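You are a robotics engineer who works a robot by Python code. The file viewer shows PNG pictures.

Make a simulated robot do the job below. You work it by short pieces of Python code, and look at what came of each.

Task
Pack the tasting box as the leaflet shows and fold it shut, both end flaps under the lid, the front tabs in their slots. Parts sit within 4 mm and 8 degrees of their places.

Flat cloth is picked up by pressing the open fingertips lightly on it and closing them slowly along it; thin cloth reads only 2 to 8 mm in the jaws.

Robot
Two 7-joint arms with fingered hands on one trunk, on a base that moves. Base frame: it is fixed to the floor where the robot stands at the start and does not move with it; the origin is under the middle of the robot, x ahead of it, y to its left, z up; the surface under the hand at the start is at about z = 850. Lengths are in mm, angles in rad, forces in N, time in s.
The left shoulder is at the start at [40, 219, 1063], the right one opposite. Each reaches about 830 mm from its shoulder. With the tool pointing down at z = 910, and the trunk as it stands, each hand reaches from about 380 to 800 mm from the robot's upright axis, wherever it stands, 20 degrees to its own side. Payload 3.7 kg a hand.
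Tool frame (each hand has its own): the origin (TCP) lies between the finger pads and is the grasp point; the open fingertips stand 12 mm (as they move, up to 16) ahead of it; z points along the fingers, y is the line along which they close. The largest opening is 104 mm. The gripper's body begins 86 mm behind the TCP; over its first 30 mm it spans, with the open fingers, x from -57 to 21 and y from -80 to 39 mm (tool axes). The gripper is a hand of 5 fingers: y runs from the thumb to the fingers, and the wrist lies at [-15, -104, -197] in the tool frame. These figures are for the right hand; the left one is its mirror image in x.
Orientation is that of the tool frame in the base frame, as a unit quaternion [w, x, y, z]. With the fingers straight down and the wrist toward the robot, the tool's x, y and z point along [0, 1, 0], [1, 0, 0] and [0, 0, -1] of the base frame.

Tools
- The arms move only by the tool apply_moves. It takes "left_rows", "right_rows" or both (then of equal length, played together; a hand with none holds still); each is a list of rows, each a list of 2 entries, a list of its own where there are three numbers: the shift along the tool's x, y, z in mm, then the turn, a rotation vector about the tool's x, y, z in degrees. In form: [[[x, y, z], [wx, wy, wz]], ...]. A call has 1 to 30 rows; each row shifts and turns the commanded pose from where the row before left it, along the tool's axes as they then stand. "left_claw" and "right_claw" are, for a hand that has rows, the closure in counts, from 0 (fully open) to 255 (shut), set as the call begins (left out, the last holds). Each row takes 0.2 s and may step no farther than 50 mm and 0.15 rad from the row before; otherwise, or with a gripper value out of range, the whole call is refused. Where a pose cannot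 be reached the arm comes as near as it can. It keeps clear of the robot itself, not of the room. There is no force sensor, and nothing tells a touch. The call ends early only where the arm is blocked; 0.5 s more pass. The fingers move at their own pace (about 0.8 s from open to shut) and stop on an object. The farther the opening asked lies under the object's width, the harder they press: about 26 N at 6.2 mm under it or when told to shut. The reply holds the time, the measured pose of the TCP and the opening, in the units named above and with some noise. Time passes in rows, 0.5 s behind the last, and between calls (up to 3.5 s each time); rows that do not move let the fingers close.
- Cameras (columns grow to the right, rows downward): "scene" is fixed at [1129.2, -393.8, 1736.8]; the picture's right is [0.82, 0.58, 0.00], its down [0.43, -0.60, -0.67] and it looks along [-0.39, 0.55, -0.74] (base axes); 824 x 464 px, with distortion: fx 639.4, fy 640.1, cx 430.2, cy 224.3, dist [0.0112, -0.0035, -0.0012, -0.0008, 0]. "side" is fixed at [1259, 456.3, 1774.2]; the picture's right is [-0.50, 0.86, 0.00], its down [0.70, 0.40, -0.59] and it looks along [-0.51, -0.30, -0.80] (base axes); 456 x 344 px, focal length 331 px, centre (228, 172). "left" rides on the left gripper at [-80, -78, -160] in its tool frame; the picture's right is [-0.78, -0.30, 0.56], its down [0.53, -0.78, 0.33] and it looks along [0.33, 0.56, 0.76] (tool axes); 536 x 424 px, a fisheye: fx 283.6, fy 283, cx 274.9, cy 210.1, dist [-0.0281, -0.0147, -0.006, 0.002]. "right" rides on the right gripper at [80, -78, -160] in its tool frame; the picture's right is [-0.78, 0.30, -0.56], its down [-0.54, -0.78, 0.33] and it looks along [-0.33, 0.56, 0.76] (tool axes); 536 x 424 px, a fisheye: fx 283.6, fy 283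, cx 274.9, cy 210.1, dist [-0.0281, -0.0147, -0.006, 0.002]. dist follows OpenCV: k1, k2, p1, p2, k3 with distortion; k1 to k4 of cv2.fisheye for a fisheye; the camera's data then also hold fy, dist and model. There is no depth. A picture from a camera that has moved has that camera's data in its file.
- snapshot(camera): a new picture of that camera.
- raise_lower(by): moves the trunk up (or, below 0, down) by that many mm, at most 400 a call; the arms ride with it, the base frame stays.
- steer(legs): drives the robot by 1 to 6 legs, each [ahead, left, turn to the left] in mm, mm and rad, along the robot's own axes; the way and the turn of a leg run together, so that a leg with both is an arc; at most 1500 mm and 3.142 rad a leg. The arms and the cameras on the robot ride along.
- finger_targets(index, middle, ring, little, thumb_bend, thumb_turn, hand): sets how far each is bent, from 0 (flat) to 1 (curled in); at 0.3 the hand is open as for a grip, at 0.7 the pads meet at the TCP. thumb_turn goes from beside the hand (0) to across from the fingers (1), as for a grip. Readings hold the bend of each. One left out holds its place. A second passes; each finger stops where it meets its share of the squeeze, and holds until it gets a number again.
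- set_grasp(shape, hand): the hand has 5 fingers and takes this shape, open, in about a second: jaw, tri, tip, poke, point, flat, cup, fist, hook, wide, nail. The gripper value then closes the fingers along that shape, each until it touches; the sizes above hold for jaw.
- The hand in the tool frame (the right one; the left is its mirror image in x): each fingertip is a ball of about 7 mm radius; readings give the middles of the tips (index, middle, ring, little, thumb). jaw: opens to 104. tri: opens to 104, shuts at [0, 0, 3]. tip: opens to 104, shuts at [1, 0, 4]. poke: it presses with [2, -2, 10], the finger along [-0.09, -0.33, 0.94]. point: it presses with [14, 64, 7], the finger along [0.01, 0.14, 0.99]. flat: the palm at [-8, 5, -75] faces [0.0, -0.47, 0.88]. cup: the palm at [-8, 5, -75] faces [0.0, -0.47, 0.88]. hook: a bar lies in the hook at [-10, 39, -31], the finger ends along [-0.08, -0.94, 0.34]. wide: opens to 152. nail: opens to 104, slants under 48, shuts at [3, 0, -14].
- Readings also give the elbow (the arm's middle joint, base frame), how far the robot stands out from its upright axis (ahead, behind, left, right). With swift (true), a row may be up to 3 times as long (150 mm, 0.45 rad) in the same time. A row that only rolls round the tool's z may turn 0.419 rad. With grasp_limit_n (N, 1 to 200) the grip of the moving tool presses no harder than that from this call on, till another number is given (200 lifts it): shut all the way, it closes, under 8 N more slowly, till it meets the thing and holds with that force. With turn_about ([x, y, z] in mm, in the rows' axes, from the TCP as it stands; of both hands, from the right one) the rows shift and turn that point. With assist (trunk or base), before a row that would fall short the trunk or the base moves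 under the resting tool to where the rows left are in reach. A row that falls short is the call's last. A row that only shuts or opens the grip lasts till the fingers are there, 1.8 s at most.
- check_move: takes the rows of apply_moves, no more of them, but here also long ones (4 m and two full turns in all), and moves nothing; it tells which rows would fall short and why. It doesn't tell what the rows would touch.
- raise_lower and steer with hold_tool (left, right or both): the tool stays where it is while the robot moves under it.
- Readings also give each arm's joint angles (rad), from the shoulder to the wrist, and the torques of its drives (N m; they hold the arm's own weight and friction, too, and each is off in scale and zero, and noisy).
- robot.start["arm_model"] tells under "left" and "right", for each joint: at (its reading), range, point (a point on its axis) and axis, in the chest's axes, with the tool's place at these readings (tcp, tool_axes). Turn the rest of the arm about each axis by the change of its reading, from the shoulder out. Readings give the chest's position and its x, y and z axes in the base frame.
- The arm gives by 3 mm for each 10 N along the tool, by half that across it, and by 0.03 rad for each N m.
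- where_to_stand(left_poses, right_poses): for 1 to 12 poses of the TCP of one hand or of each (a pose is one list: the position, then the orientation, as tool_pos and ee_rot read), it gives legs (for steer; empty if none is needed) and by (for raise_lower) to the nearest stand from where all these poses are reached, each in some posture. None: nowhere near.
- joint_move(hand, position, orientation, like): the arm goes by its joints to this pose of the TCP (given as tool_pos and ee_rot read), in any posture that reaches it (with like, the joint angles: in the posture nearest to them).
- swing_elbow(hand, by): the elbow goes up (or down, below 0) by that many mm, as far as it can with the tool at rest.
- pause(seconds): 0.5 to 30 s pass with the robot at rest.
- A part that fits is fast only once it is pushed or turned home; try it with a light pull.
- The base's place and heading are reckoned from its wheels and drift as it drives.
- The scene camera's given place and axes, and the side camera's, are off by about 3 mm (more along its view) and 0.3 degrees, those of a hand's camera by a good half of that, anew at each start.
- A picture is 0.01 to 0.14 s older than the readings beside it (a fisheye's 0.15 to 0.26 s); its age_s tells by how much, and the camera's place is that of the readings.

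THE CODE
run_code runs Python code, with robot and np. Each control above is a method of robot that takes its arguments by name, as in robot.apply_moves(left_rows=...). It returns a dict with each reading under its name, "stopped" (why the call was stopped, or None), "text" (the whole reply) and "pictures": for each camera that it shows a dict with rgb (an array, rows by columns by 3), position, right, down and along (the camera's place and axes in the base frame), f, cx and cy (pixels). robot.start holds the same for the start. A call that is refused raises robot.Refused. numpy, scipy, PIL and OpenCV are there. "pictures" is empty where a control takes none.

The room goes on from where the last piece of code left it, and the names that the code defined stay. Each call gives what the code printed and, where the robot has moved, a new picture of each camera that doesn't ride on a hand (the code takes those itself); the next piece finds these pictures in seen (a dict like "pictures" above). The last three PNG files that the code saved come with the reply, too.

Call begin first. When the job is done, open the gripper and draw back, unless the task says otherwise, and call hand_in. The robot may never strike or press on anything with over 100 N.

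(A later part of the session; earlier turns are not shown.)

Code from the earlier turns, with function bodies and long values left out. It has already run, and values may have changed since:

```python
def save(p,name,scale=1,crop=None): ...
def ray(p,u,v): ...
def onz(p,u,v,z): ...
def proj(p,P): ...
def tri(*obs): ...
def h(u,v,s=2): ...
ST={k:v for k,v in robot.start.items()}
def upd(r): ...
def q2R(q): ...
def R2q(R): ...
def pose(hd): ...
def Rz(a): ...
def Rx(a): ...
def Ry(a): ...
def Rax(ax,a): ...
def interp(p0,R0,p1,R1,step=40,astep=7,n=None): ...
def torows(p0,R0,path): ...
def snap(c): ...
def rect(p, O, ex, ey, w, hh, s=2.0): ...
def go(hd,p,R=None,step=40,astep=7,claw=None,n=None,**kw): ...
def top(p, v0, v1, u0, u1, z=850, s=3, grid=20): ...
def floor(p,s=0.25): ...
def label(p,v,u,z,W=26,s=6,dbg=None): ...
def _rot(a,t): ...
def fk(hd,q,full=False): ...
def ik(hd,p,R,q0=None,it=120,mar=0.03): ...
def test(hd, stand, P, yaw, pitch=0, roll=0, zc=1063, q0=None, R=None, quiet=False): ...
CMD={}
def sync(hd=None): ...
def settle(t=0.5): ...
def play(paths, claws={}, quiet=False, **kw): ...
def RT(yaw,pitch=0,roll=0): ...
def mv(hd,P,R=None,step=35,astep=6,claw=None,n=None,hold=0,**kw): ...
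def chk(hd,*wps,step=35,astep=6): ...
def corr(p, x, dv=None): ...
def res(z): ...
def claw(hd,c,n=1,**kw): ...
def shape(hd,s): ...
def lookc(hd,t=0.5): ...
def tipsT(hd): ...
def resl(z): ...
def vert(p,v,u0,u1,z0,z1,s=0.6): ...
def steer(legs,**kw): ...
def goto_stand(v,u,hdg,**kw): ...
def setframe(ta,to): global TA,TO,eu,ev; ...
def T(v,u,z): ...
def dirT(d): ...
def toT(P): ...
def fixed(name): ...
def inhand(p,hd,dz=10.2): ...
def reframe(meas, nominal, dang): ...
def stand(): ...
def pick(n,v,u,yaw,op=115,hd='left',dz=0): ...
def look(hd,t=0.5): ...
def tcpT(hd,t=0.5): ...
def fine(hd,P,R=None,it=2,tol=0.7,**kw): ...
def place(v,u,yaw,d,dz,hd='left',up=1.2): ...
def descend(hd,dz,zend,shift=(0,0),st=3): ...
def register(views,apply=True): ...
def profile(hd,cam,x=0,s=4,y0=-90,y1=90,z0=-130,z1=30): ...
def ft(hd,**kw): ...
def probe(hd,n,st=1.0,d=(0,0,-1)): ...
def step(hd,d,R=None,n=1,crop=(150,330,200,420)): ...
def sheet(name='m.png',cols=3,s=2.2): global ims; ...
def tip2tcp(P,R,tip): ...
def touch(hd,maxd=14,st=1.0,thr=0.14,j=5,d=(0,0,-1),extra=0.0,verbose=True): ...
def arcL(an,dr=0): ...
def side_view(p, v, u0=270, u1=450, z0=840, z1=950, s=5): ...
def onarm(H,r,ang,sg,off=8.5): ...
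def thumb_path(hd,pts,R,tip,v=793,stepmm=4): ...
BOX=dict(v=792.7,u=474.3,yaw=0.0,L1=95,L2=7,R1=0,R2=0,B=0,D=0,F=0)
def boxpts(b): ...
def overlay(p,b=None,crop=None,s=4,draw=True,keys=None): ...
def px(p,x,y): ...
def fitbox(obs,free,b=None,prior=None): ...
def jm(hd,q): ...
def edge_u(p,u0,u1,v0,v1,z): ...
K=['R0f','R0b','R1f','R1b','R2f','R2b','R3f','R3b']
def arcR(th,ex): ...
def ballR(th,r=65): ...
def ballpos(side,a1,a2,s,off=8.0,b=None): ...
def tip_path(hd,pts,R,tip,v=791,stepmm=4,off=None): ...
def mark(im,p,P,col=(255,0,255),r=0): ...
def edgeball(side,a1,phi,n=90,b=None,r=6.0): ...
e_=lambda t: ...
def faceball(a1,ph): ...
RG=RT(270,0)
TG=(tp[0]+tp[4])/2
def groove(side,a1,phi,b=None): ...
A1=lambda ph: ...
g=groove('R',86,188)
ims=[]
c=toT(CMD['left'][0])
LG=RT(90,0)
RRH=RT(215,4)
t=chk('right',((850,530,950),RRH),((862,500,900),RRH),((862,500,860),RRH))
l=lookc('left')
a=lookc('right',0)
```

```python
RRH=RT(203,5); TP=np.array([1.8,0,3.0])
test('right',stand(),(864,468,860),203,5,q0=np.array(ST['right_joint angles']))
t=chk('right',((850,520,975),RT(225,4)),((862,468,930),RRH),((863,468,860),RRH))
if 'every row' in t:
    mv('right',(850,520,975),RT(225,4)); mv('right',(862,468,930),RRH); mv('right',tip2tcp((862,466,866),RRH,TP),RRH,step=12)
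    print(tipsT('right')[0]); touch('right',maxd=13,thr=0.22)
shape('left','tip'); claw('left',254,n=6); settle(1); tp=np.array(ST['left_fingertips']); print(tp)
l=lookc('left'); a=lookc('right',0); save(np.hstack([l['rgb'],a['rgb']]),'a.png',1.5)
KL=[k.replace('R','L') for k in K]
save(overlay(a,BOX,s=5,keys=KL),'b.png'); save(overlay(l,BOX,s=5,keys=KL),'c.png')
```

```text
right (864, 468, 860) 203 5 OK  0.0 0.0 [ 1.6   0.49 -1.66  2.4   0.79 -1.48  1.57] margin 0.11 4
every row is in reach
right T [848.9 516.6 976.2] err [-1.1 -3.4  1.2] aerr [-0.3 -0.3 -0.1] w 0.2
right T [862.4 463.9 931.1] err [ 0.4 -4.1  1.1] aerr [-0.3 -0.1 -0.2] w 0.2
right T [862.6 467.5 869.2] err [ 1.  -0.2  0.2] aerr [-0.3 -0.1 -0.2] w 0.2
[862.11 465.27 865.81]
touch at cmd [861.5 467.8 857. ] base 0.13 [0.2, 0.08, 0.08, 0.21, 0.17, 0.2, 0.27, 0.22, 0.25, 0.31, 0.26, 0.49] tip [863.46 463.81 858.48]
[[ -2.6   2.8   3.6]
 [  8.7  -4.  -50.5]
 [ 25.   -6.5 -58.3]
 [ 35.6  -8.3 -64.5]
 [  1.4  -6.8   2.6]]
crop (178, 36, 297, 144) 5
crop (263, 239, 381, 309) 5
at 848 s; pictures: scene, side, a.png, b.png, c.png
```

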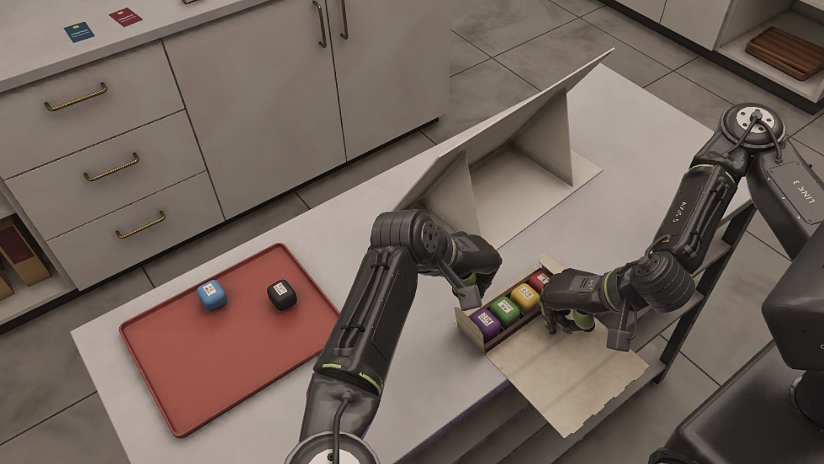

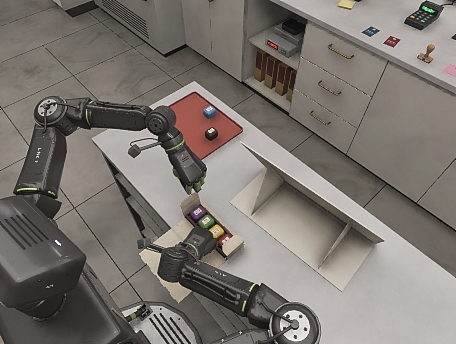

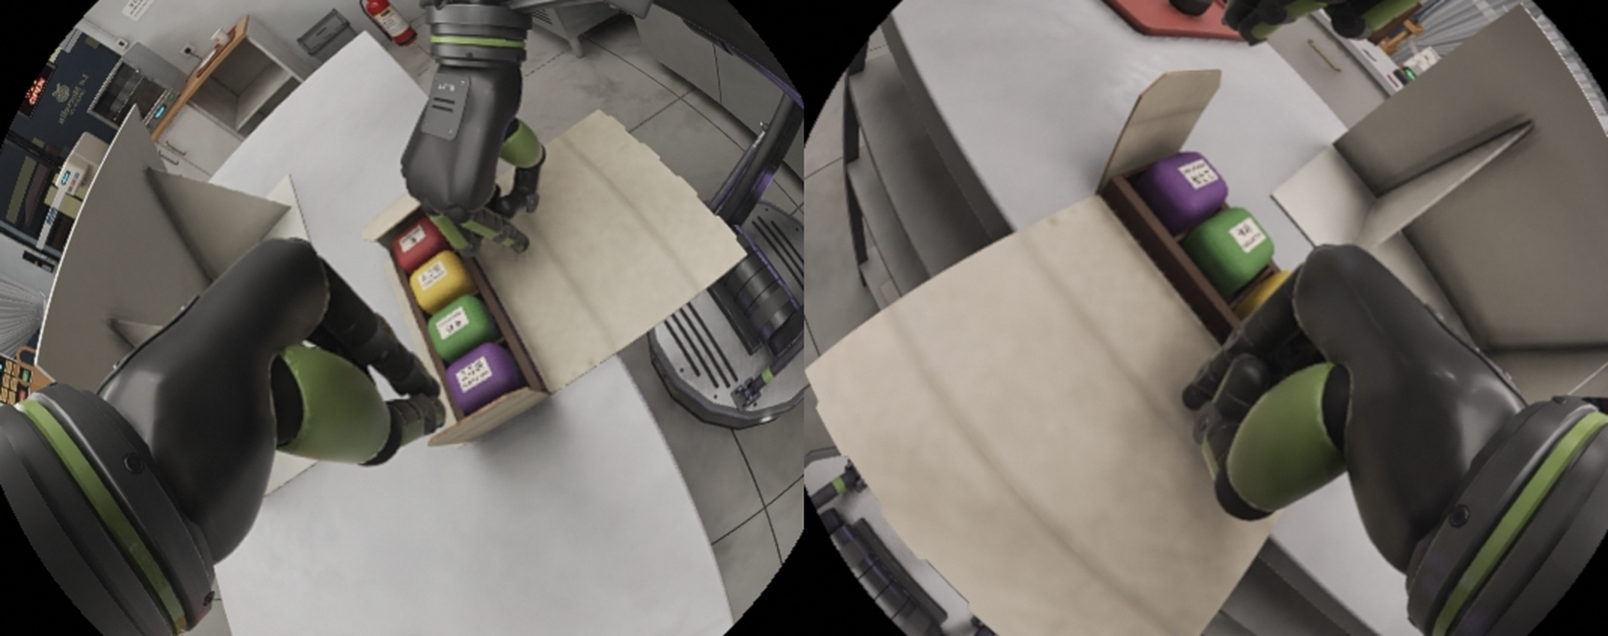

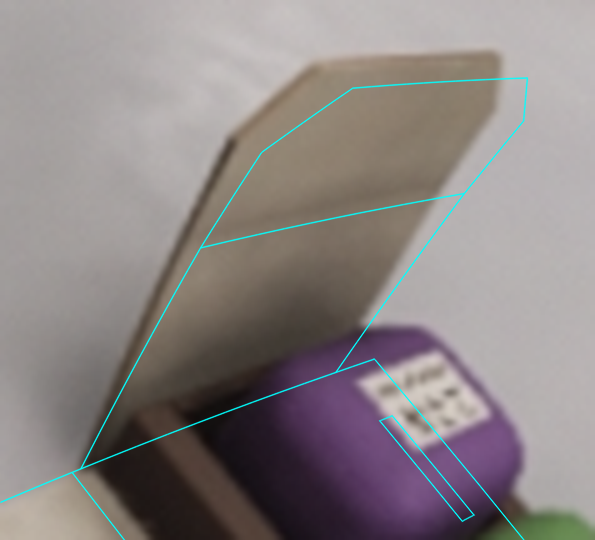

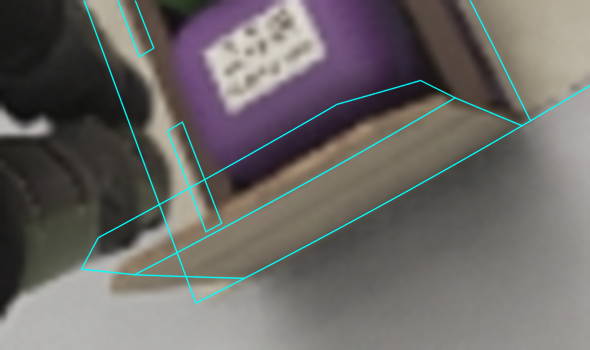

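```python
obs=[(a,'L0b',80,468),(a,'L2b',231,139),(a,'L3b',314,64),(a,'L3f',499,52),(a,'L2f',497,109),(l,'L0b',524,124),(l,'L2f',111,292),(l,'L3f',115,262),(l,'L3b',372,122),(l,'L2b',438,98)]
B2=fitbox(obs,['v','u','yaw','L1','L2'],BOX)
save(np.hstack([overlay(l,B2,s=6,crop=(230,105,330,190))]),'a.png')
```

```text
{'v': 791.3, 'u': 444.3, 'yaw': 0.7, 'L1': 82.2, 'L2': 0.3, 'R1': 84.5, 'R2': 86, 'B': 0, 'D': 0, 'F': 0} res [-1.4  1.   0.1 -0.6  0.8  0.6 -0.7  0.8 -0.1 -1.2  1.  -0.9 -2.1 -0.3  1.1  0.5 -2.   1.1  0.9 -0.3]
crop (230, 105, 330, 190) 6
at 848 s; pictures: a.png
```

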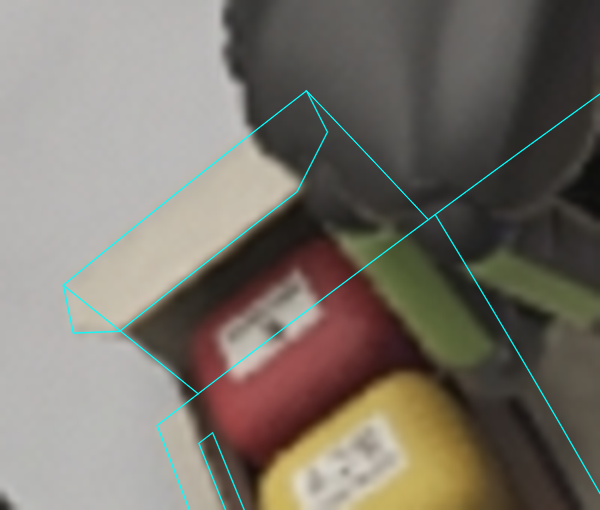

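```python
BOX.update(B2); P_=boxpts(BOX); print(P_['L3b'],P_['L3f'])
TGL=(tp[0]+tp[4])/2; ut=(P_['L3b'][1]+P_['L3f'][1])/2; zt=P_['L3b'][2]
OFFL=np.array([-0.8,1.0]); ims=[]; CRL=(175,25,315,155)
for P in [[(ut,zt+20),(ut,zt+10)],[(ut,zt+6)]]:
    play({'left':tip_path('left',P,LG,TGL,stepmm=8)},quiet=True)
    a=lookc('right'); l=lookc('left',0); print(tipsT('left')[[0,4]].round(1),toT(l['tcp']+l['R']@TGL).round(1),np.array(ST['left_joint torques'])[[0,1,3,4,5,6]])
    ims.append(overlay(a,BOX,crop=CRL,s=5))
sheet(cols=2,s=1); save(overlay(l,BOX,s=5,crop=(230,210,390,340)),'a.png')
```

```text
[815.89 338.55 928.4 ] [769.3  337.98 928.4 ]
[[792.6 341.7 937.4]
 [789.  331.3 939.5]] [790.4 336.7 937.3] [11.45 -0.49 -1.48  0.5   0.56 -0.03]
crop (175, 25, 315, 155) 5
[[792.3 341.8 934.1]
 [788.2 332.2 935.4]] [792.3 337.1 934.5] [11.01 -0.96 -2.01  0.5   0.52 -0.08]
crop (175, 25, 315, 155) 5
crop (230, 210, 390, 340) 5
at 855 s; pictures: scene, side, m.png, a.png
```

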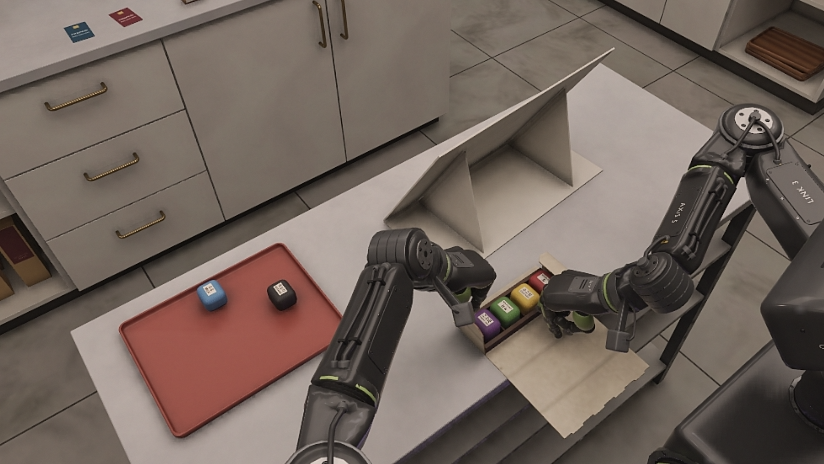

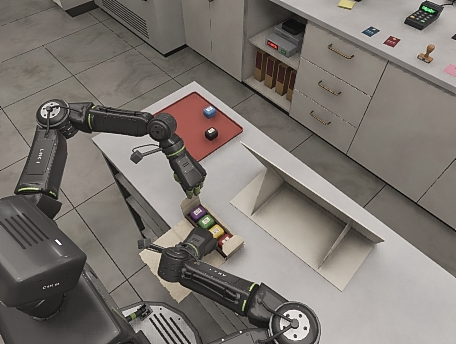

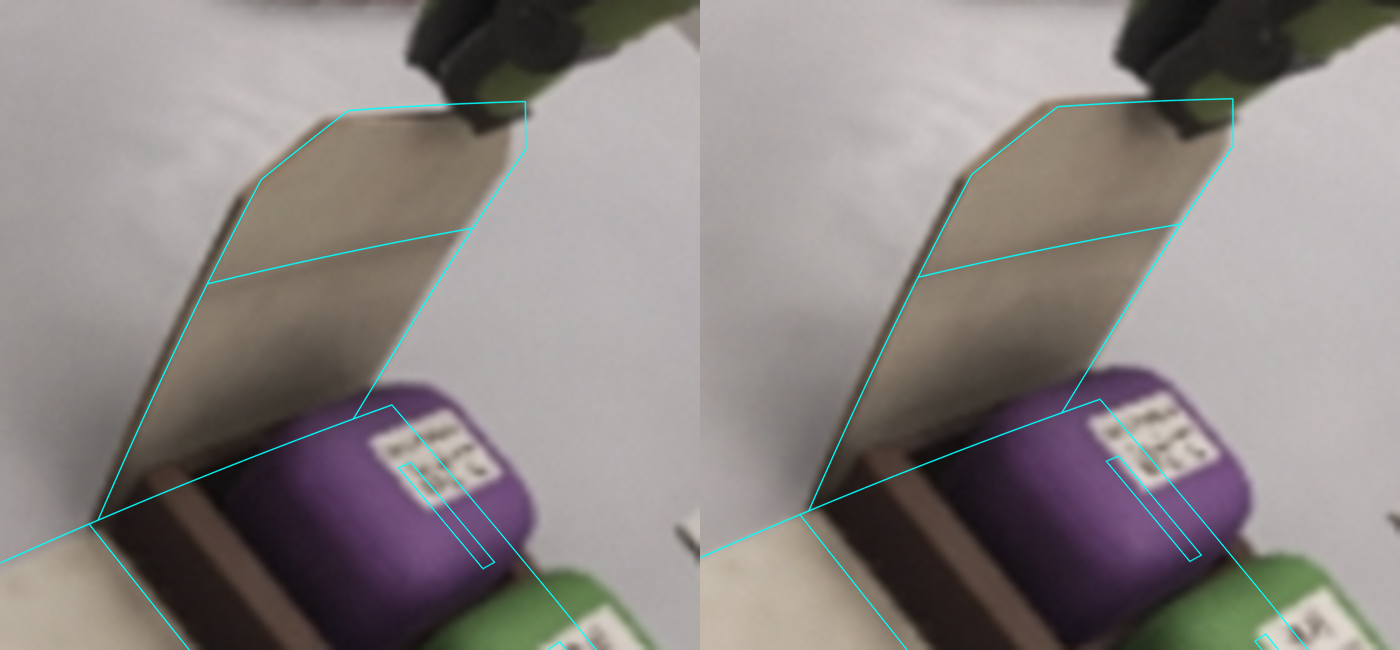

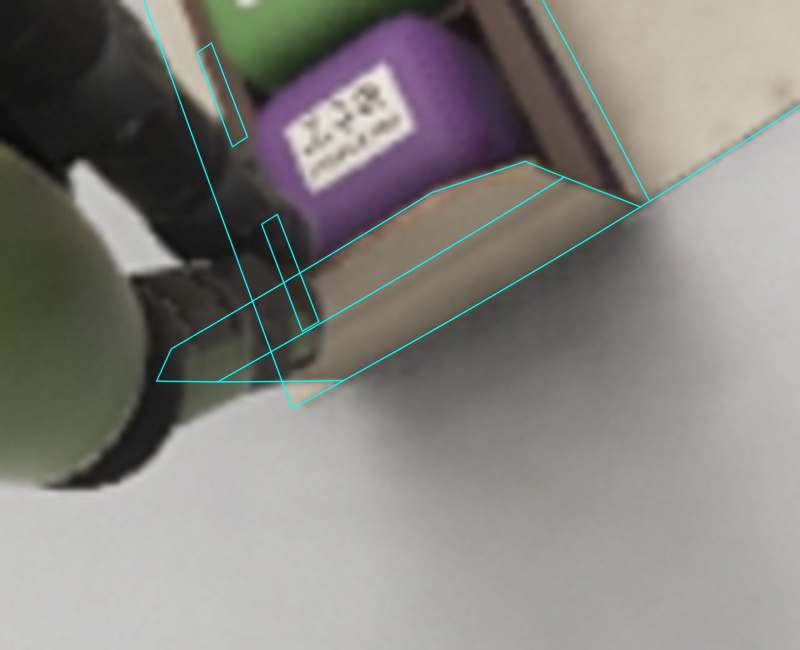

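```python
OFFL=np.array([0.2,1.0]); ims=[]
for P in [[(338.5,932.8),(342,932.8),(347,932.8)],[(352,932.2),(357,931.3),(361,930)]]:
    play({'left':tip_path('left',P,LG,TGL,stepmm=2.5)},quiet=True)
    a=lookc('right'); l=lookc('left',0); print(tipsT('left')[[0,4]].round(1),toT(l['tcp']+l['R']@TGL).round(1),np.array(ST['left_joint torques'])[[0,1,3,4,5,6]])
    ims.append(overlay(a,dict(BOX,L1=90,L2=0 if len(ims)==0 else 25),crop=CRL,s=5))
sheet(cols=2,s=1); save(overlay(l,BOX,s=5,crop=(230,210,390,340)),'a.png')
```

```text
[[793.1 352.6 935.8]
 [789.1 345.2 935.5]] [791.4 347.4 933.3] [10.69 -0.02 -1.54  0.18  0.49 -0.13]
crop (175, 25, 315, 155) 5
[[791.1 365.7 933.2]
 [787.1 358.3 932.9]] [792.2 361.1 932.7] [10.24 -0.15 -1.57  0.06  0.38 -0.12]
crop (175, 25, 315, 155) 5
crop (230, 210, 390, 340) 5
at 860 s; pictures: scene, side, m.png, a.png
```

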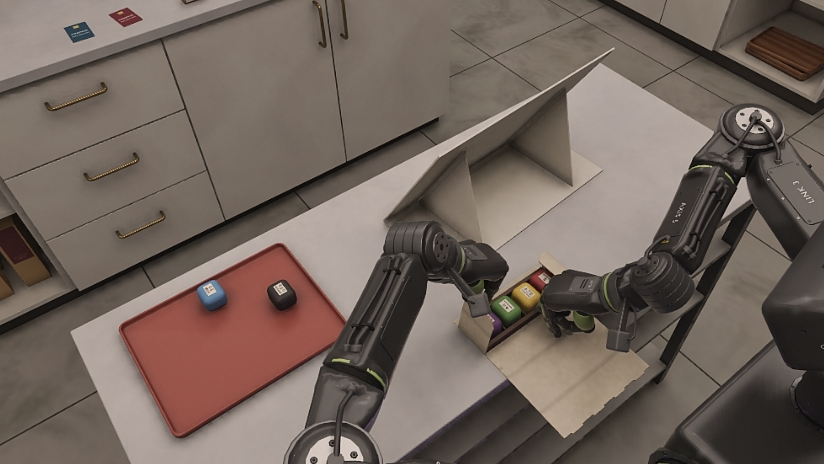

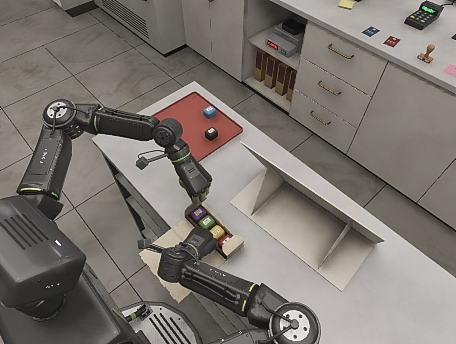

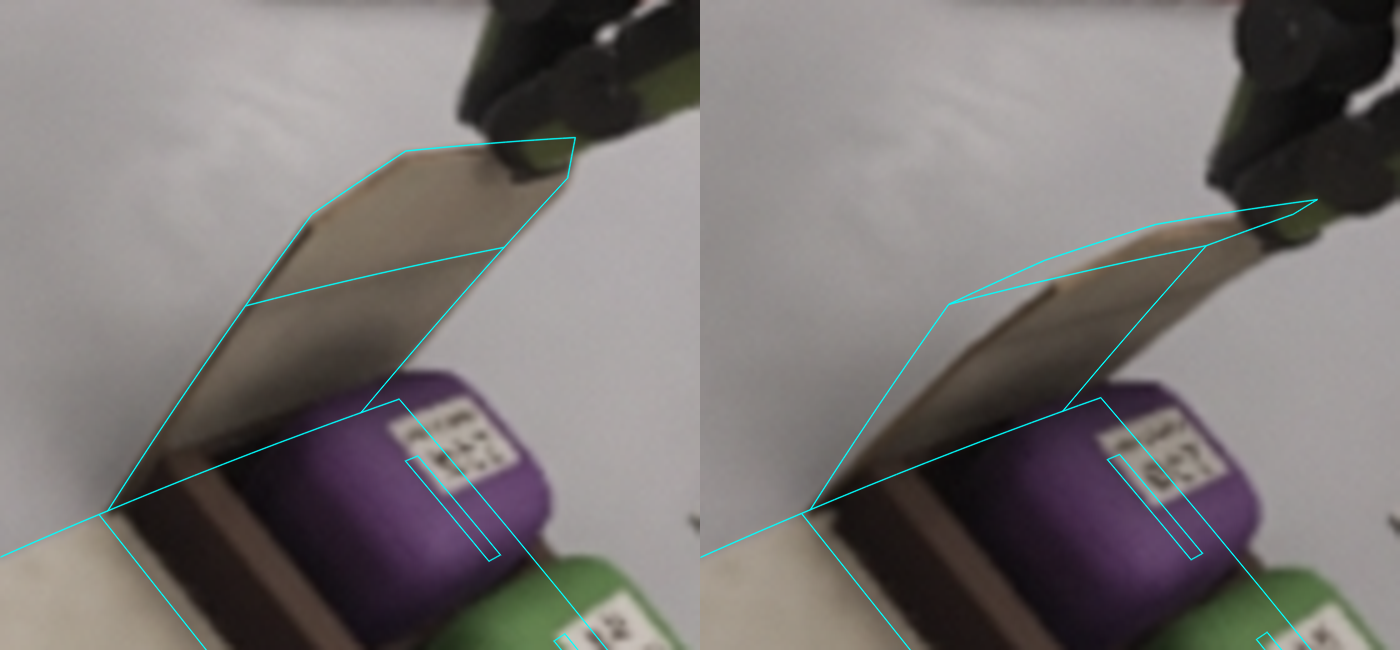

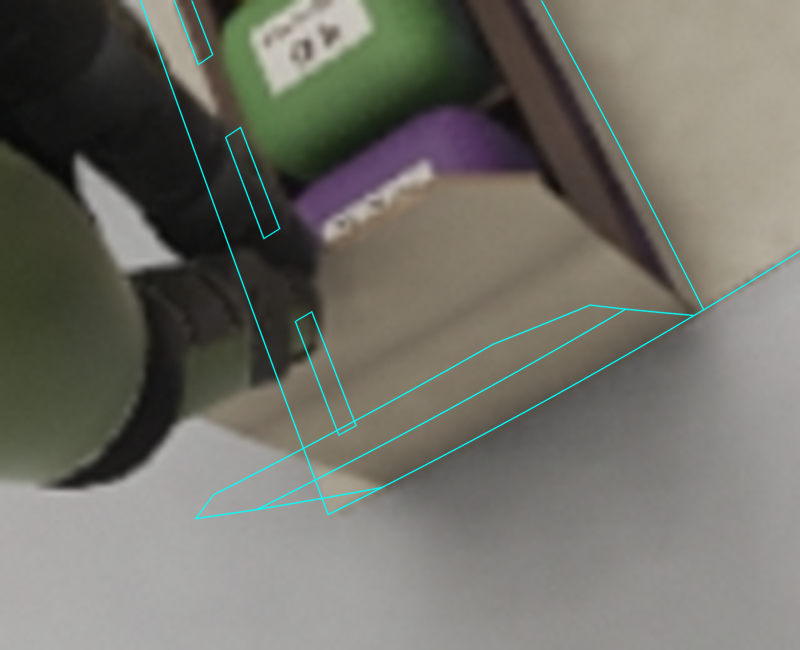

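```python
ims=[]; CRL=(175,45,325,175)
for P,ang in [([(364,928.5),(367,926.8)],(99,28)),([(371,925.3),(375,923.5),(379,921.3),(382,919.5)],(108,32))]:
    play({'left':tip_path('left',P,LG,TGL,stepmm=2.5)},quiet=True)
    a=lookc('right'); l=lookc('left',0); print(tipsT('left')[[0,4]].round(1),toT(l['tcp']+l['R']@TGL).round(1),np.array(ST['left_joint torques'])[[0,1,3,4,5,6]])
    ims.append(overlay(a,dict(BOX,L1=ang[0],L2=ang[1]),crop=CRL,s=5))
sheet(cols=2,s=1); save(overlay(l,dict(BOX,L1=ang[0],L2=ang[1]),s=5,crop=(230,210,390,340)),'a.png')
```

```text
[[792.4 373.5 930.2]
 [788.3 366.7 929.8]] [791.9 368.8 929.1] [ 9.69  0.17 -1.32 -0.07  0.   -0.13]
crop (175, 45, 325, 175) 5
[[791.7 388.4 921.9]
 [787.6 381.6 921.5]] [791.  383.4 921.5] [10.69  0.36 -1.33  0.11  0.09 -0.13]
crop (175, 45, 325, 175) 5
crop (230, 210, 390, 340) 5
at 865 s; pictures: scene, side, m.png, a.png
```

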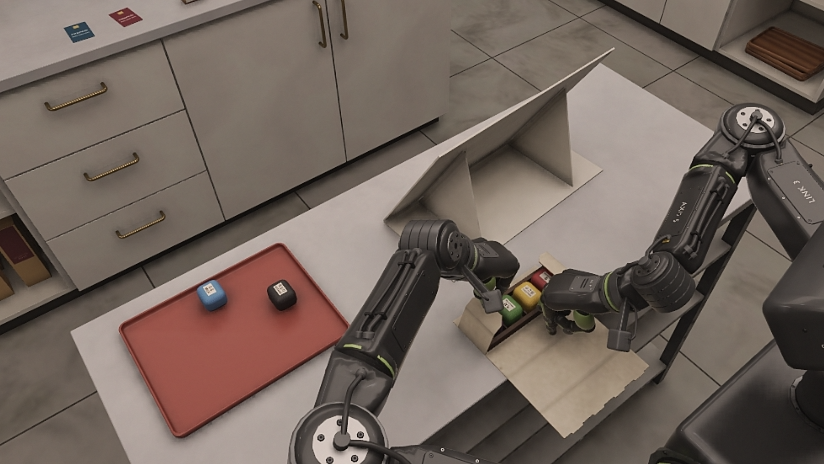

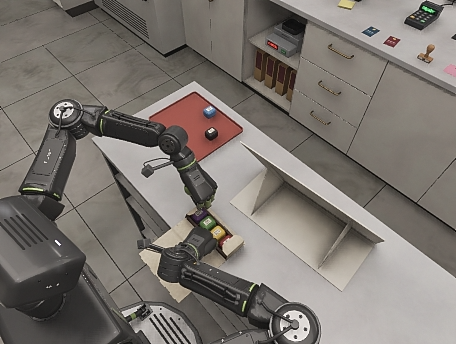

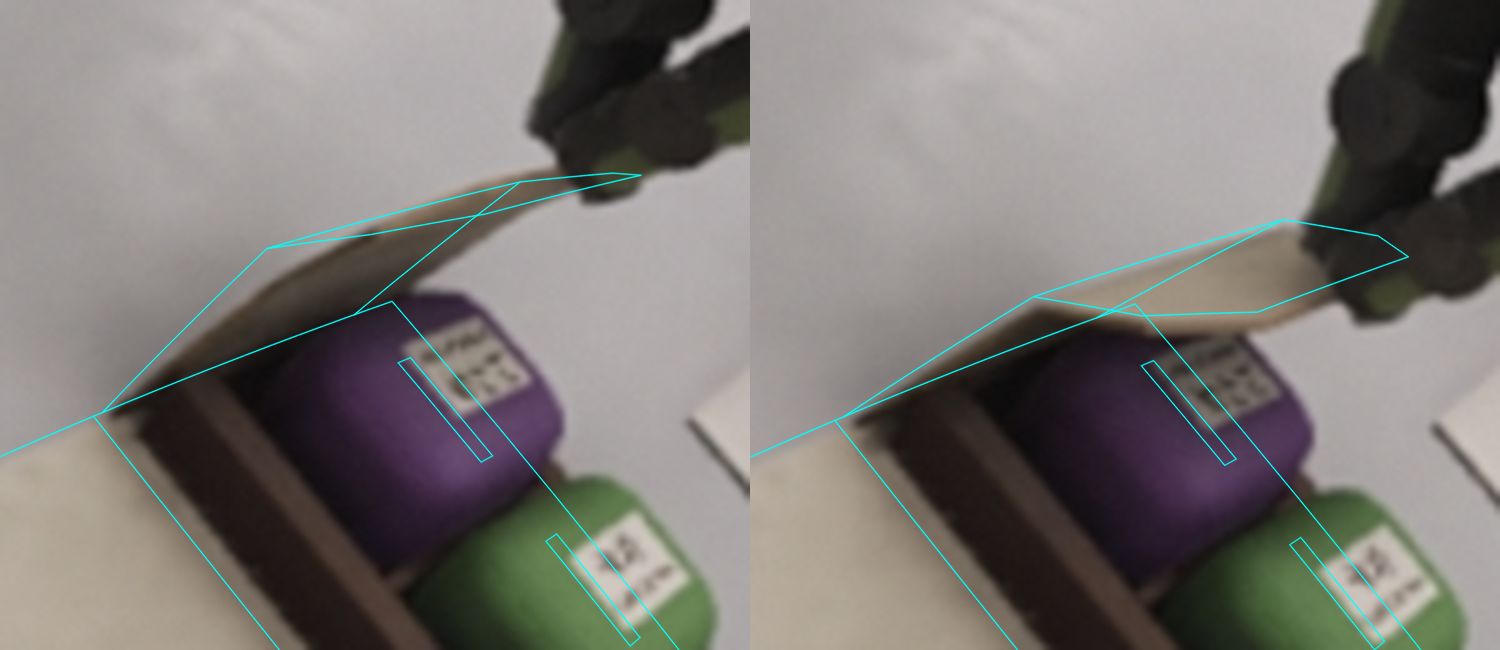

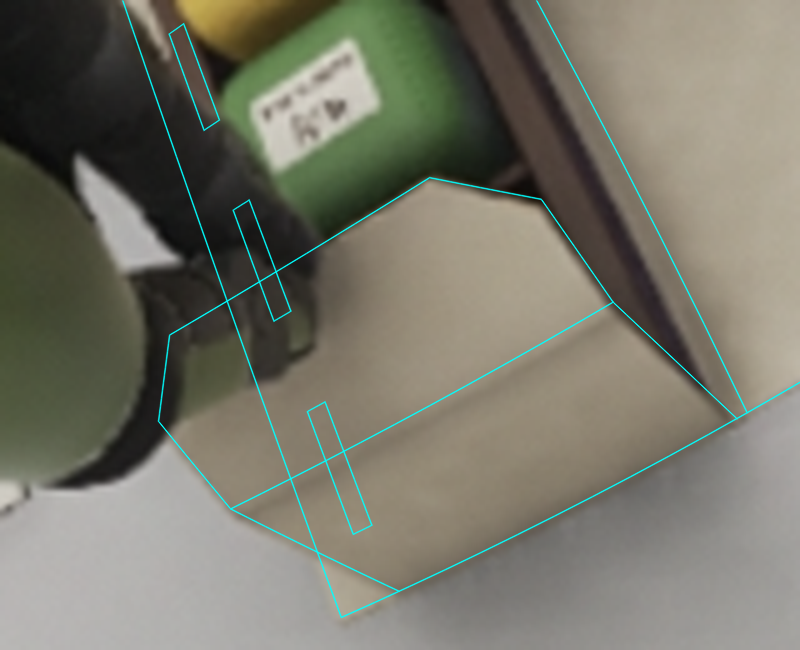

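```python
ims=[]
for P,ang in [([(384,918.5),(386,917.6),(386,917.55),(386,917.5)],(111,33)),([(384,916.5),(382.5,915.5),(380.5,913.8),(378.5,912.2)],(96,67)),([(376.7,909.5),(375,906.7),(373.7,904.3),(372.5,902)],(87,101))]:
    play({'left':tip_path('left',P,LG,TGL,stepmm=2.5)},quiet=True)
    a=lookc('right'); l=lookc('left',0); print(tipsT('left')[[0,4]].round(1),toT(l['tcp']+l['R']@TGL).round(1),np.array(ST['left_joint torques'])[[0,1,3,4,5,6]])
    ims.append(overlay(a,dict(BOX,L1=ang[0],L2=ang[1]),crop=CRL,s=3.6))
sheet(cols=3,s=1); save(overlay(l,dict(BOX,L1=ang[0],L2=ang[1]),s=5,crop=(230,210,390,340)),'a.png')
```

```text
[[792.1 391.2 918.6]
 [788.  384.4 918.2]] [792.2 387.9 918.2] [11.13  0.31 -1.42  0.17  0.24 -0.08]
crop (175, 45, 325, 175) 3.6
[[794.5 380.1 913.4]
 [784.9 379.1 913.6]] [791.  379.6 913.2] [12.37 -0.58 -1.7   0.41  0.65 -0.05]
crop (175, 45, 325, 175) 3.6
[[792.4 374.9 903.6]
 [784.1 374.5 905.7]] [791.9 372.1 903.8] [ 9.68  0.11 -1.4  -0.12  0.1  -0.13]
crop (175, 45, 325, 175) 3.6
crop (230, 210, 390, 340) 5
at 871 s; pictures: scene, side, m.png, a.png
```

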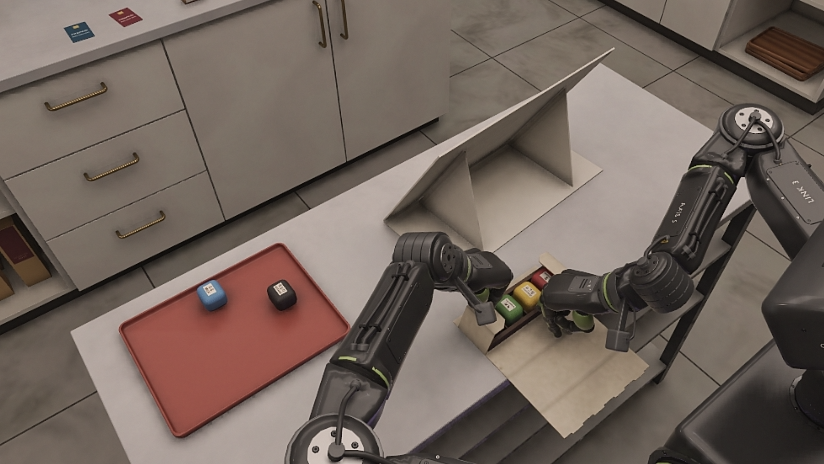

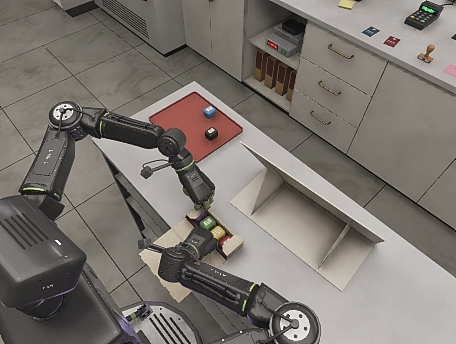

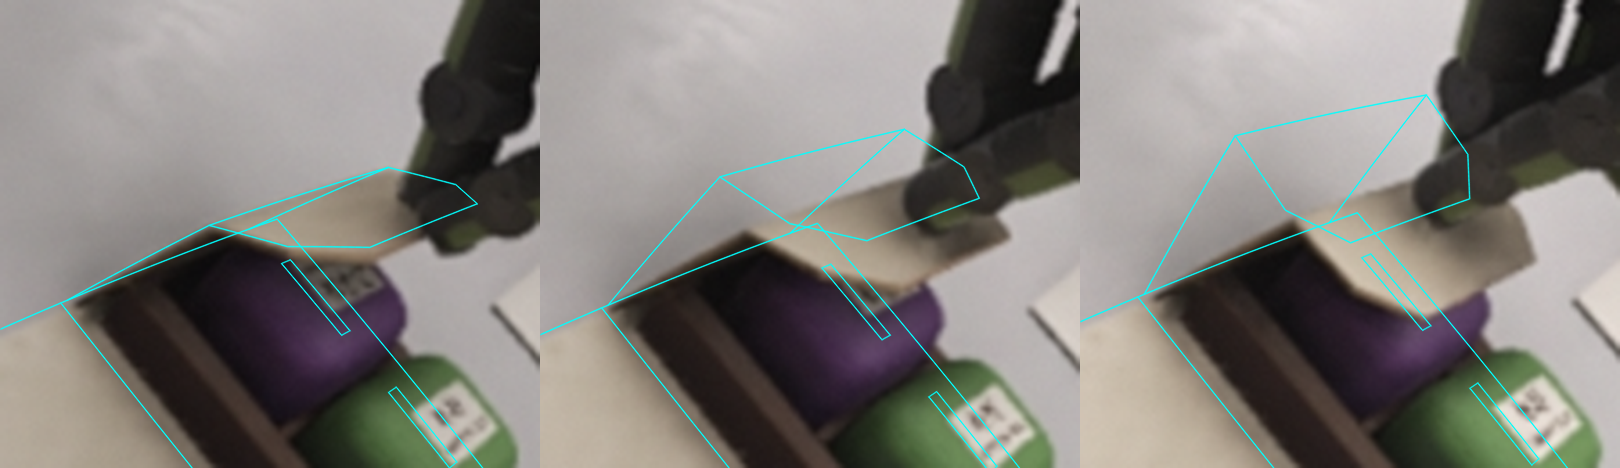

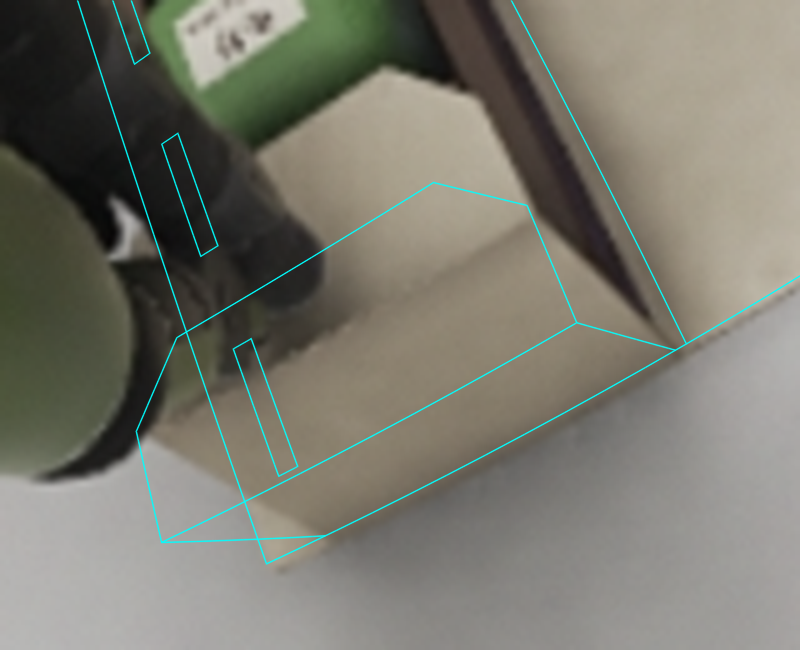

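```python
play({'left':tip_path('left',[(371,906),(368,911),(363,917),(357,925),(352,935),(352,945)],LG,TGL,stepmm=4)},quiet=True)
claw('left',215,n=3); claw('left',254,n=6); settle(1); tp=np.array(ST['left_fingertips']); print(tp[[0,4]])
a=lookc('right'); l=lookc('left',0)
B2=dict(BOX,L1=85,L2=42)
save(overlay(a,B2,crop=CRL,s=5),'a.png'); save(overlay(l,B2,s=5,crop=(230,190,390,320)),'b.png')
```

```text
[[-2.5  2.6  3.3]
 [-0.1 -6.2  3.1]]
crop (175, 45, 325, 175) 5
crop (230, 190, 390, 320) 5
at 880 s; pictures: scene, side, a.png, b.png
```

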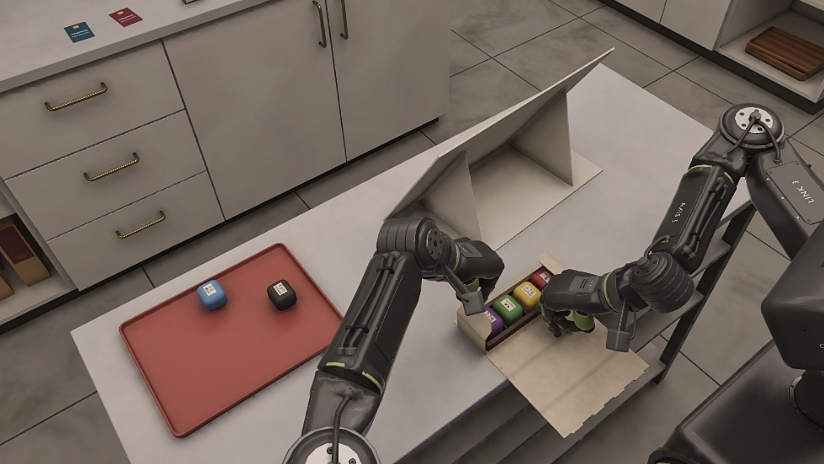

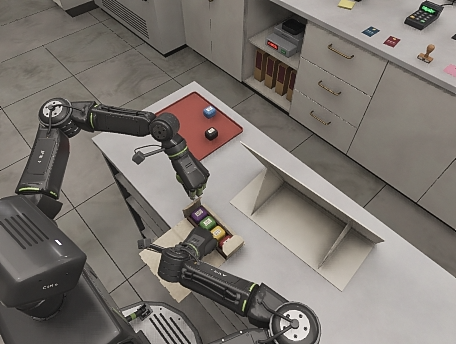

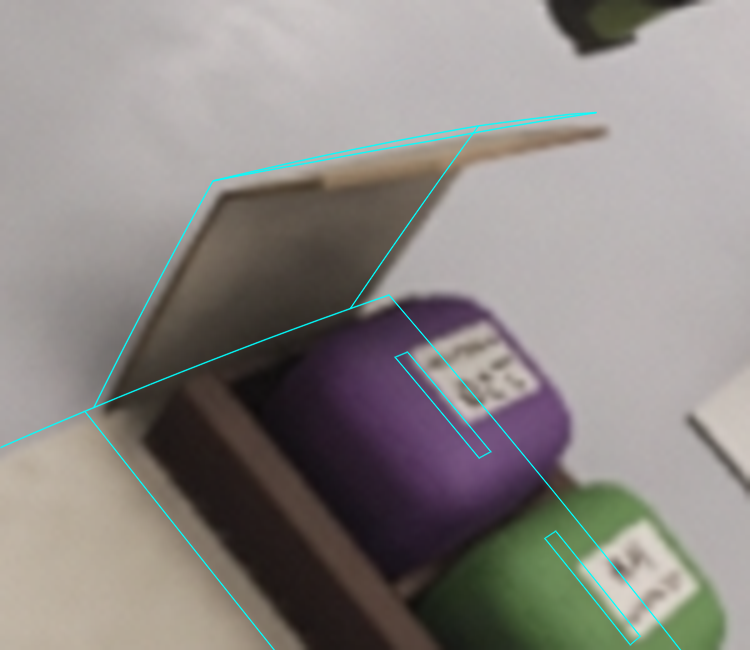

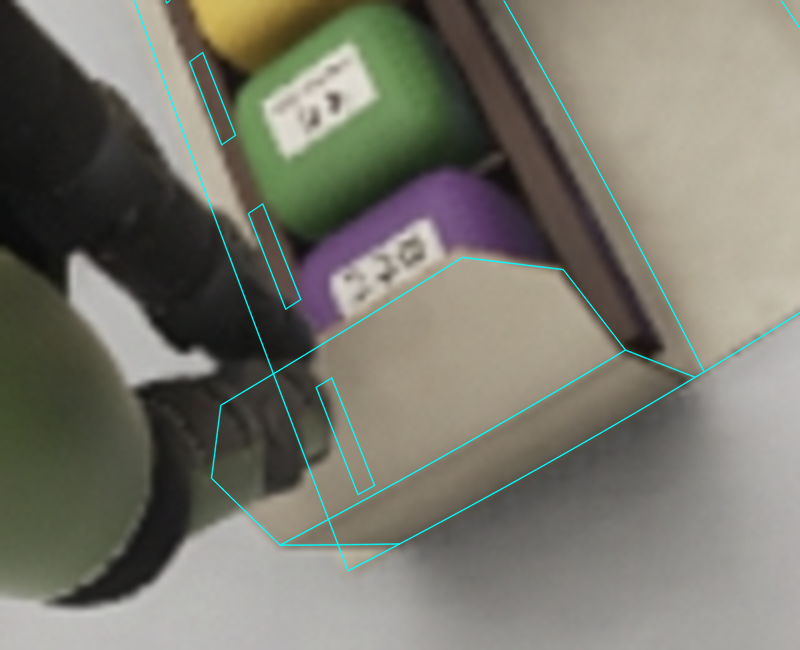

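```python
BOX.update(L1=86.5,L2=43); TGL=(tp[0]+tp[4])/2; LG2=RT(90,-8); OFFL=np.array([0.3,-0.5]); ims=[]
g=groove('L',86.5,129.5); print(g)
mv('left',tip2tcp((791,g[0],g[1]+14),LG2,TGL),LG2,step=8,astep=3)
A1=lambda ph:np.interp(ph,[129.5,136,150,170,200],[86.5,85,85,85,86])
for P,p in [([g+[0,7],g+[0,3],g+[0,1]],129.5),([g+[0,-1]]+[groove('L',A1(p),p) for p in (136,141,146,151)],151),([groove('L',A1(p),p) for p in (156,161,166,171)],171)]:
    play({'left':tip_path('left',P,LG2,TGL,stepmm=3)},quiet=True)
    a=lookc('right'); print(np.round(P[-1],1),tipsT('left')[[0,4]].round(1).tolist(),np.array(ST['left_joint torques'])[[0,1,3,4,5,6]])
    ims.append(overlay(a,dict(BOX,L1=A1(p),L2=p-A1(p)),crop=CRL,s=3.6))
sheet(cols=3,s=1)
```

```text
[364.05 924.76]
left T [791.2 367.  939.8] err [ 1.5  0.8 -1.9] aerr [-0.   0.1  0. ] w 0.3
[364.  925.8] [[790.3, 366.3, 924.1], [788.1, 358.8, 924.2]] [11.43  0.23 -1.83  0.18  0.44 -0.09]
crop (175, 45, 325, 175) 3.6
[369.3 917.4] [[791.4, 371.8, 917.2], [788.2, 366.3, 917.6]] [11.93  0.28 -1.79  0.21  0.37 -0.09]
crop (175, 45, 325, 175) 3.6
[371.8 909.9] [[793.8, 377.5, 906.6], [789.5, 370.4, 909.5]] [12.    0.63 -1.75  0.19  0.42 -0.1 ]
crop (175, 45, 325, 175) 3.6
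at 888 s; pictures: scene, side, m.png
```

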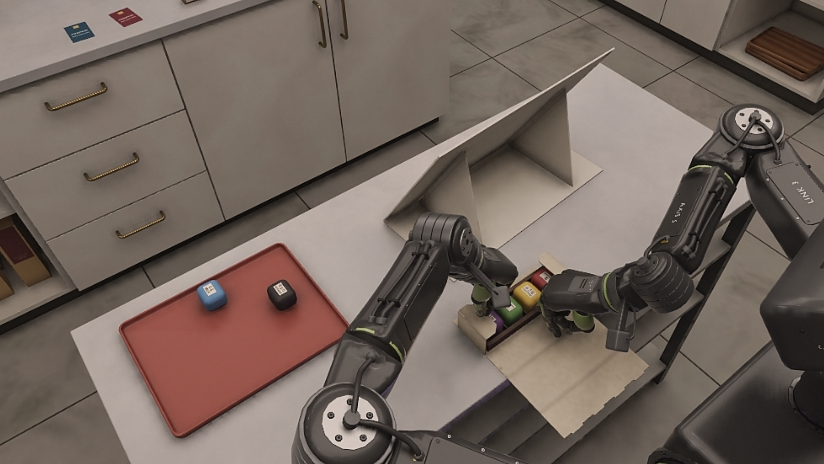

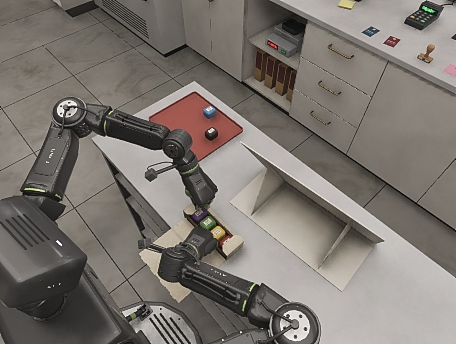

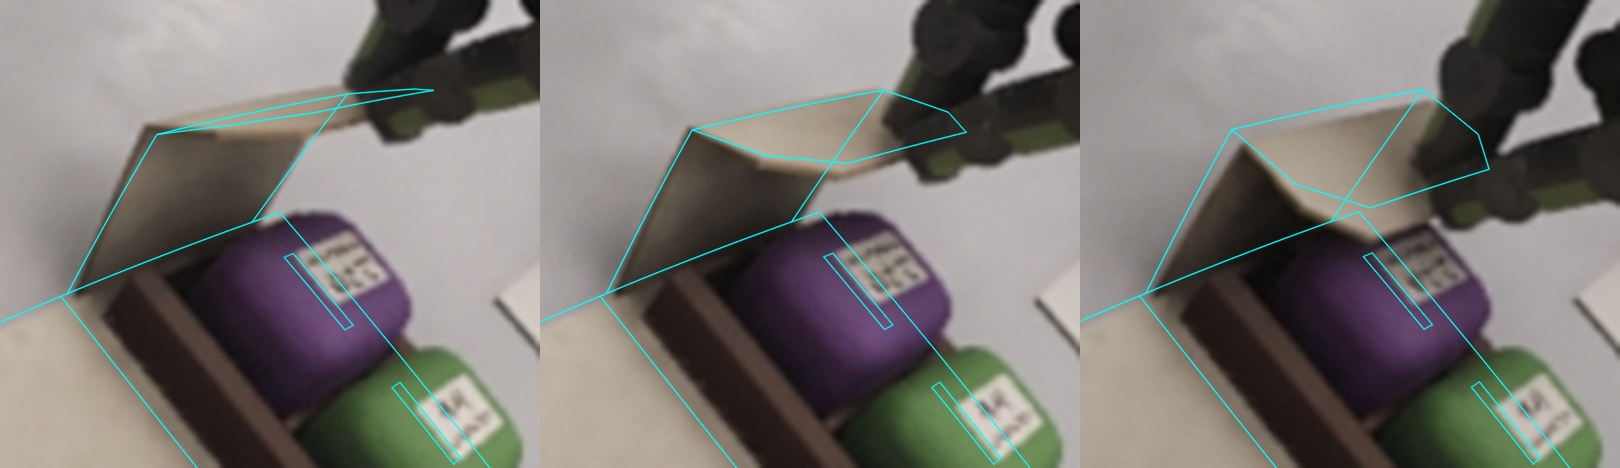

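```python
g=groove('L',A1(171),171); ims=[]
for P,ang in [([g+[-.5,-2],g+[-1.5,-4],g+[-2.5,-6]],(88,108)),([g+[-4.5,-7.3],g+[-7,-8.2],g+[-9,-8.5]],(82,118))]:
    play({'left':tip_path('left',P,LG2,TGL,stepmm=2)},quiet=True)
    a=lookc('right'); print(np.round(P[-1],1),tipsT('left')[[0,4]].round(1).tolist(),np.array(ST['left_joint torques'])[[0,1,3,4,5,6]])
    ims.append(overlay(a,dict(BOX,L1=ang[0],L2=ang[1]),crop=CRL,s=3.6))
settle(2)
play({'left':tip_path('left',[g+[-8,-5],g+[-6,-1],g+[-5,5],g+[-6,12],g+[-10,30]],LG2,TGL,stepmm=4)},quiet=True)
a=lookc('right'); ims.append(overlay(a,dict(BOX,L1=86,L2=86),crop=CRL,s=3.6))
sheet(cols=3,s=1)
```

```text
[369.3 903.9] [[792.5, 372.2, 902.8], [783.0, 371.1, 904.5]] [11.17  0.58 -1.77  0.02  0.26 -0.1 ]
crop (175, 45, 325, 175) 3.6
[362.8 901.4] [[792.1, 366.2, 903.7], [781.7, 365.7, 904.9]] [ 9.22  0.02 -1.57 -0.31 -0.05 -0.15]
crop (175, 45, 325, 175) 3.6
crop (175, 45, 325, 175) 3.6
at 900 s; pictures: scene, side, m.png
```

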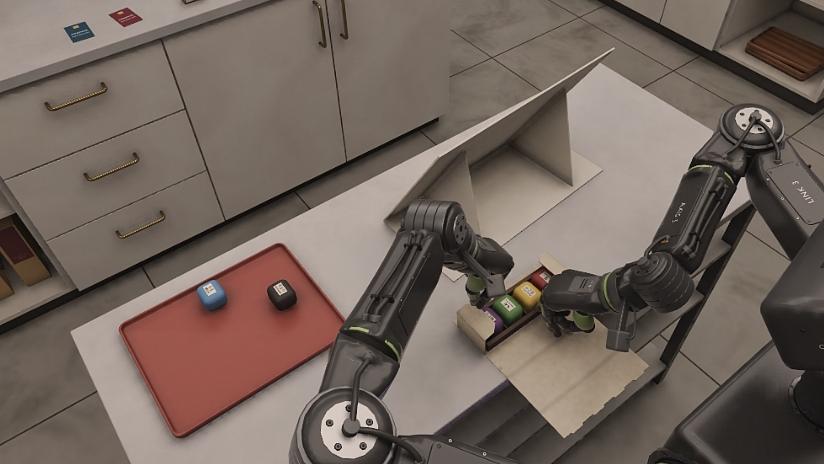

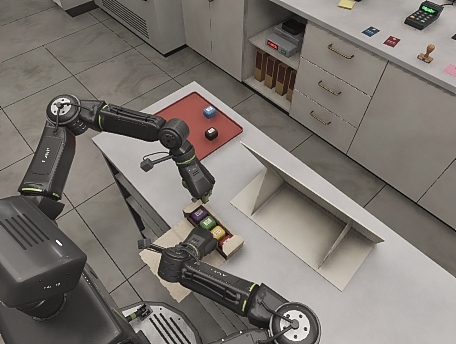

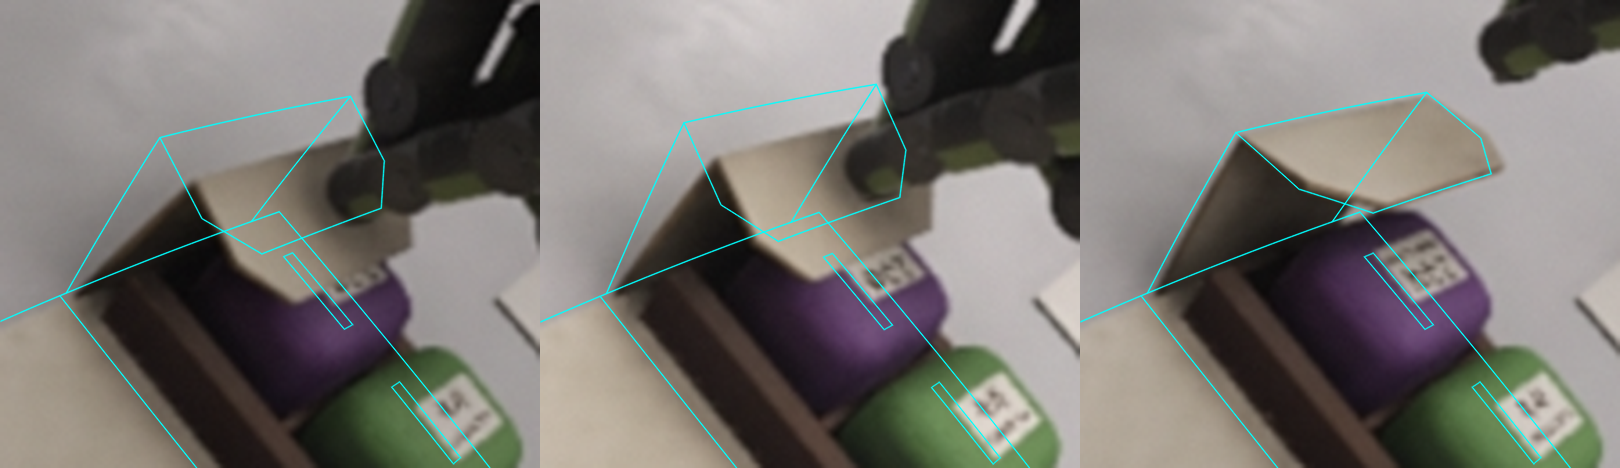

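```python
ims=[]; OFFL=np.array([0.3,-0.5])
LG3=RT(90,0)
mv('left',tip2tcp((791,371,925),LG3,TGL),LG3,step=8,astep=3,quiet=True)
for P,ang in [([(371,916),(371,911),(370.5,907),(369.5,904),(368,901.5)],(86,112)),([(366,900.2),(364,899.7),(362,899.5)],(80,120))]:
    play({'left':tip_path('left',P,LG3,TGL,stepmm=2.5)},quiet=True)
    a=lookc('right'); print(np.round(P[-1],1),tipsT('left')[[0,4]].round(1).tolist(),np.array(ST['left_joint torques'])[[0,1,3,4,5,6]])
    ims.append(overlay(a,dict(BOX,L1=ang[0],L2=ang[1]),crop=CRL,s=3.6))
settle(2)
play({'left':tip_path('left',[(364,903),(366,908),(366,915),(364,925),(360,945)],LG3,TGL,stepmm=4)},quiet=True)
a=lookc('right'); ims.append(overlay(a,dict(BOX,L1=86,L2=88),crop=CRL,s=3.6))
sheet(cols=3,s=1)
```

```text
[368.  901.5] [[790.5, 370.9, 900.1], [780.9, 368.9, 902.0]] [10.81  0.3  -1.26  0.07  0.31 -0.11]
crop (175, 45, 325, 175) 3.6
[362.  899.5] [[792.1, 365.3, 900.2], [783.6, 364.8, 902.4]] [ 9.12  0.49 -1.7  -0.44  0.12 -0.2 ]
crop (175, 45, 325, 175) 3.6
crop (175, 45, 325, 175) 3.6
at 915 s; pictures: scene, side, m.png
```

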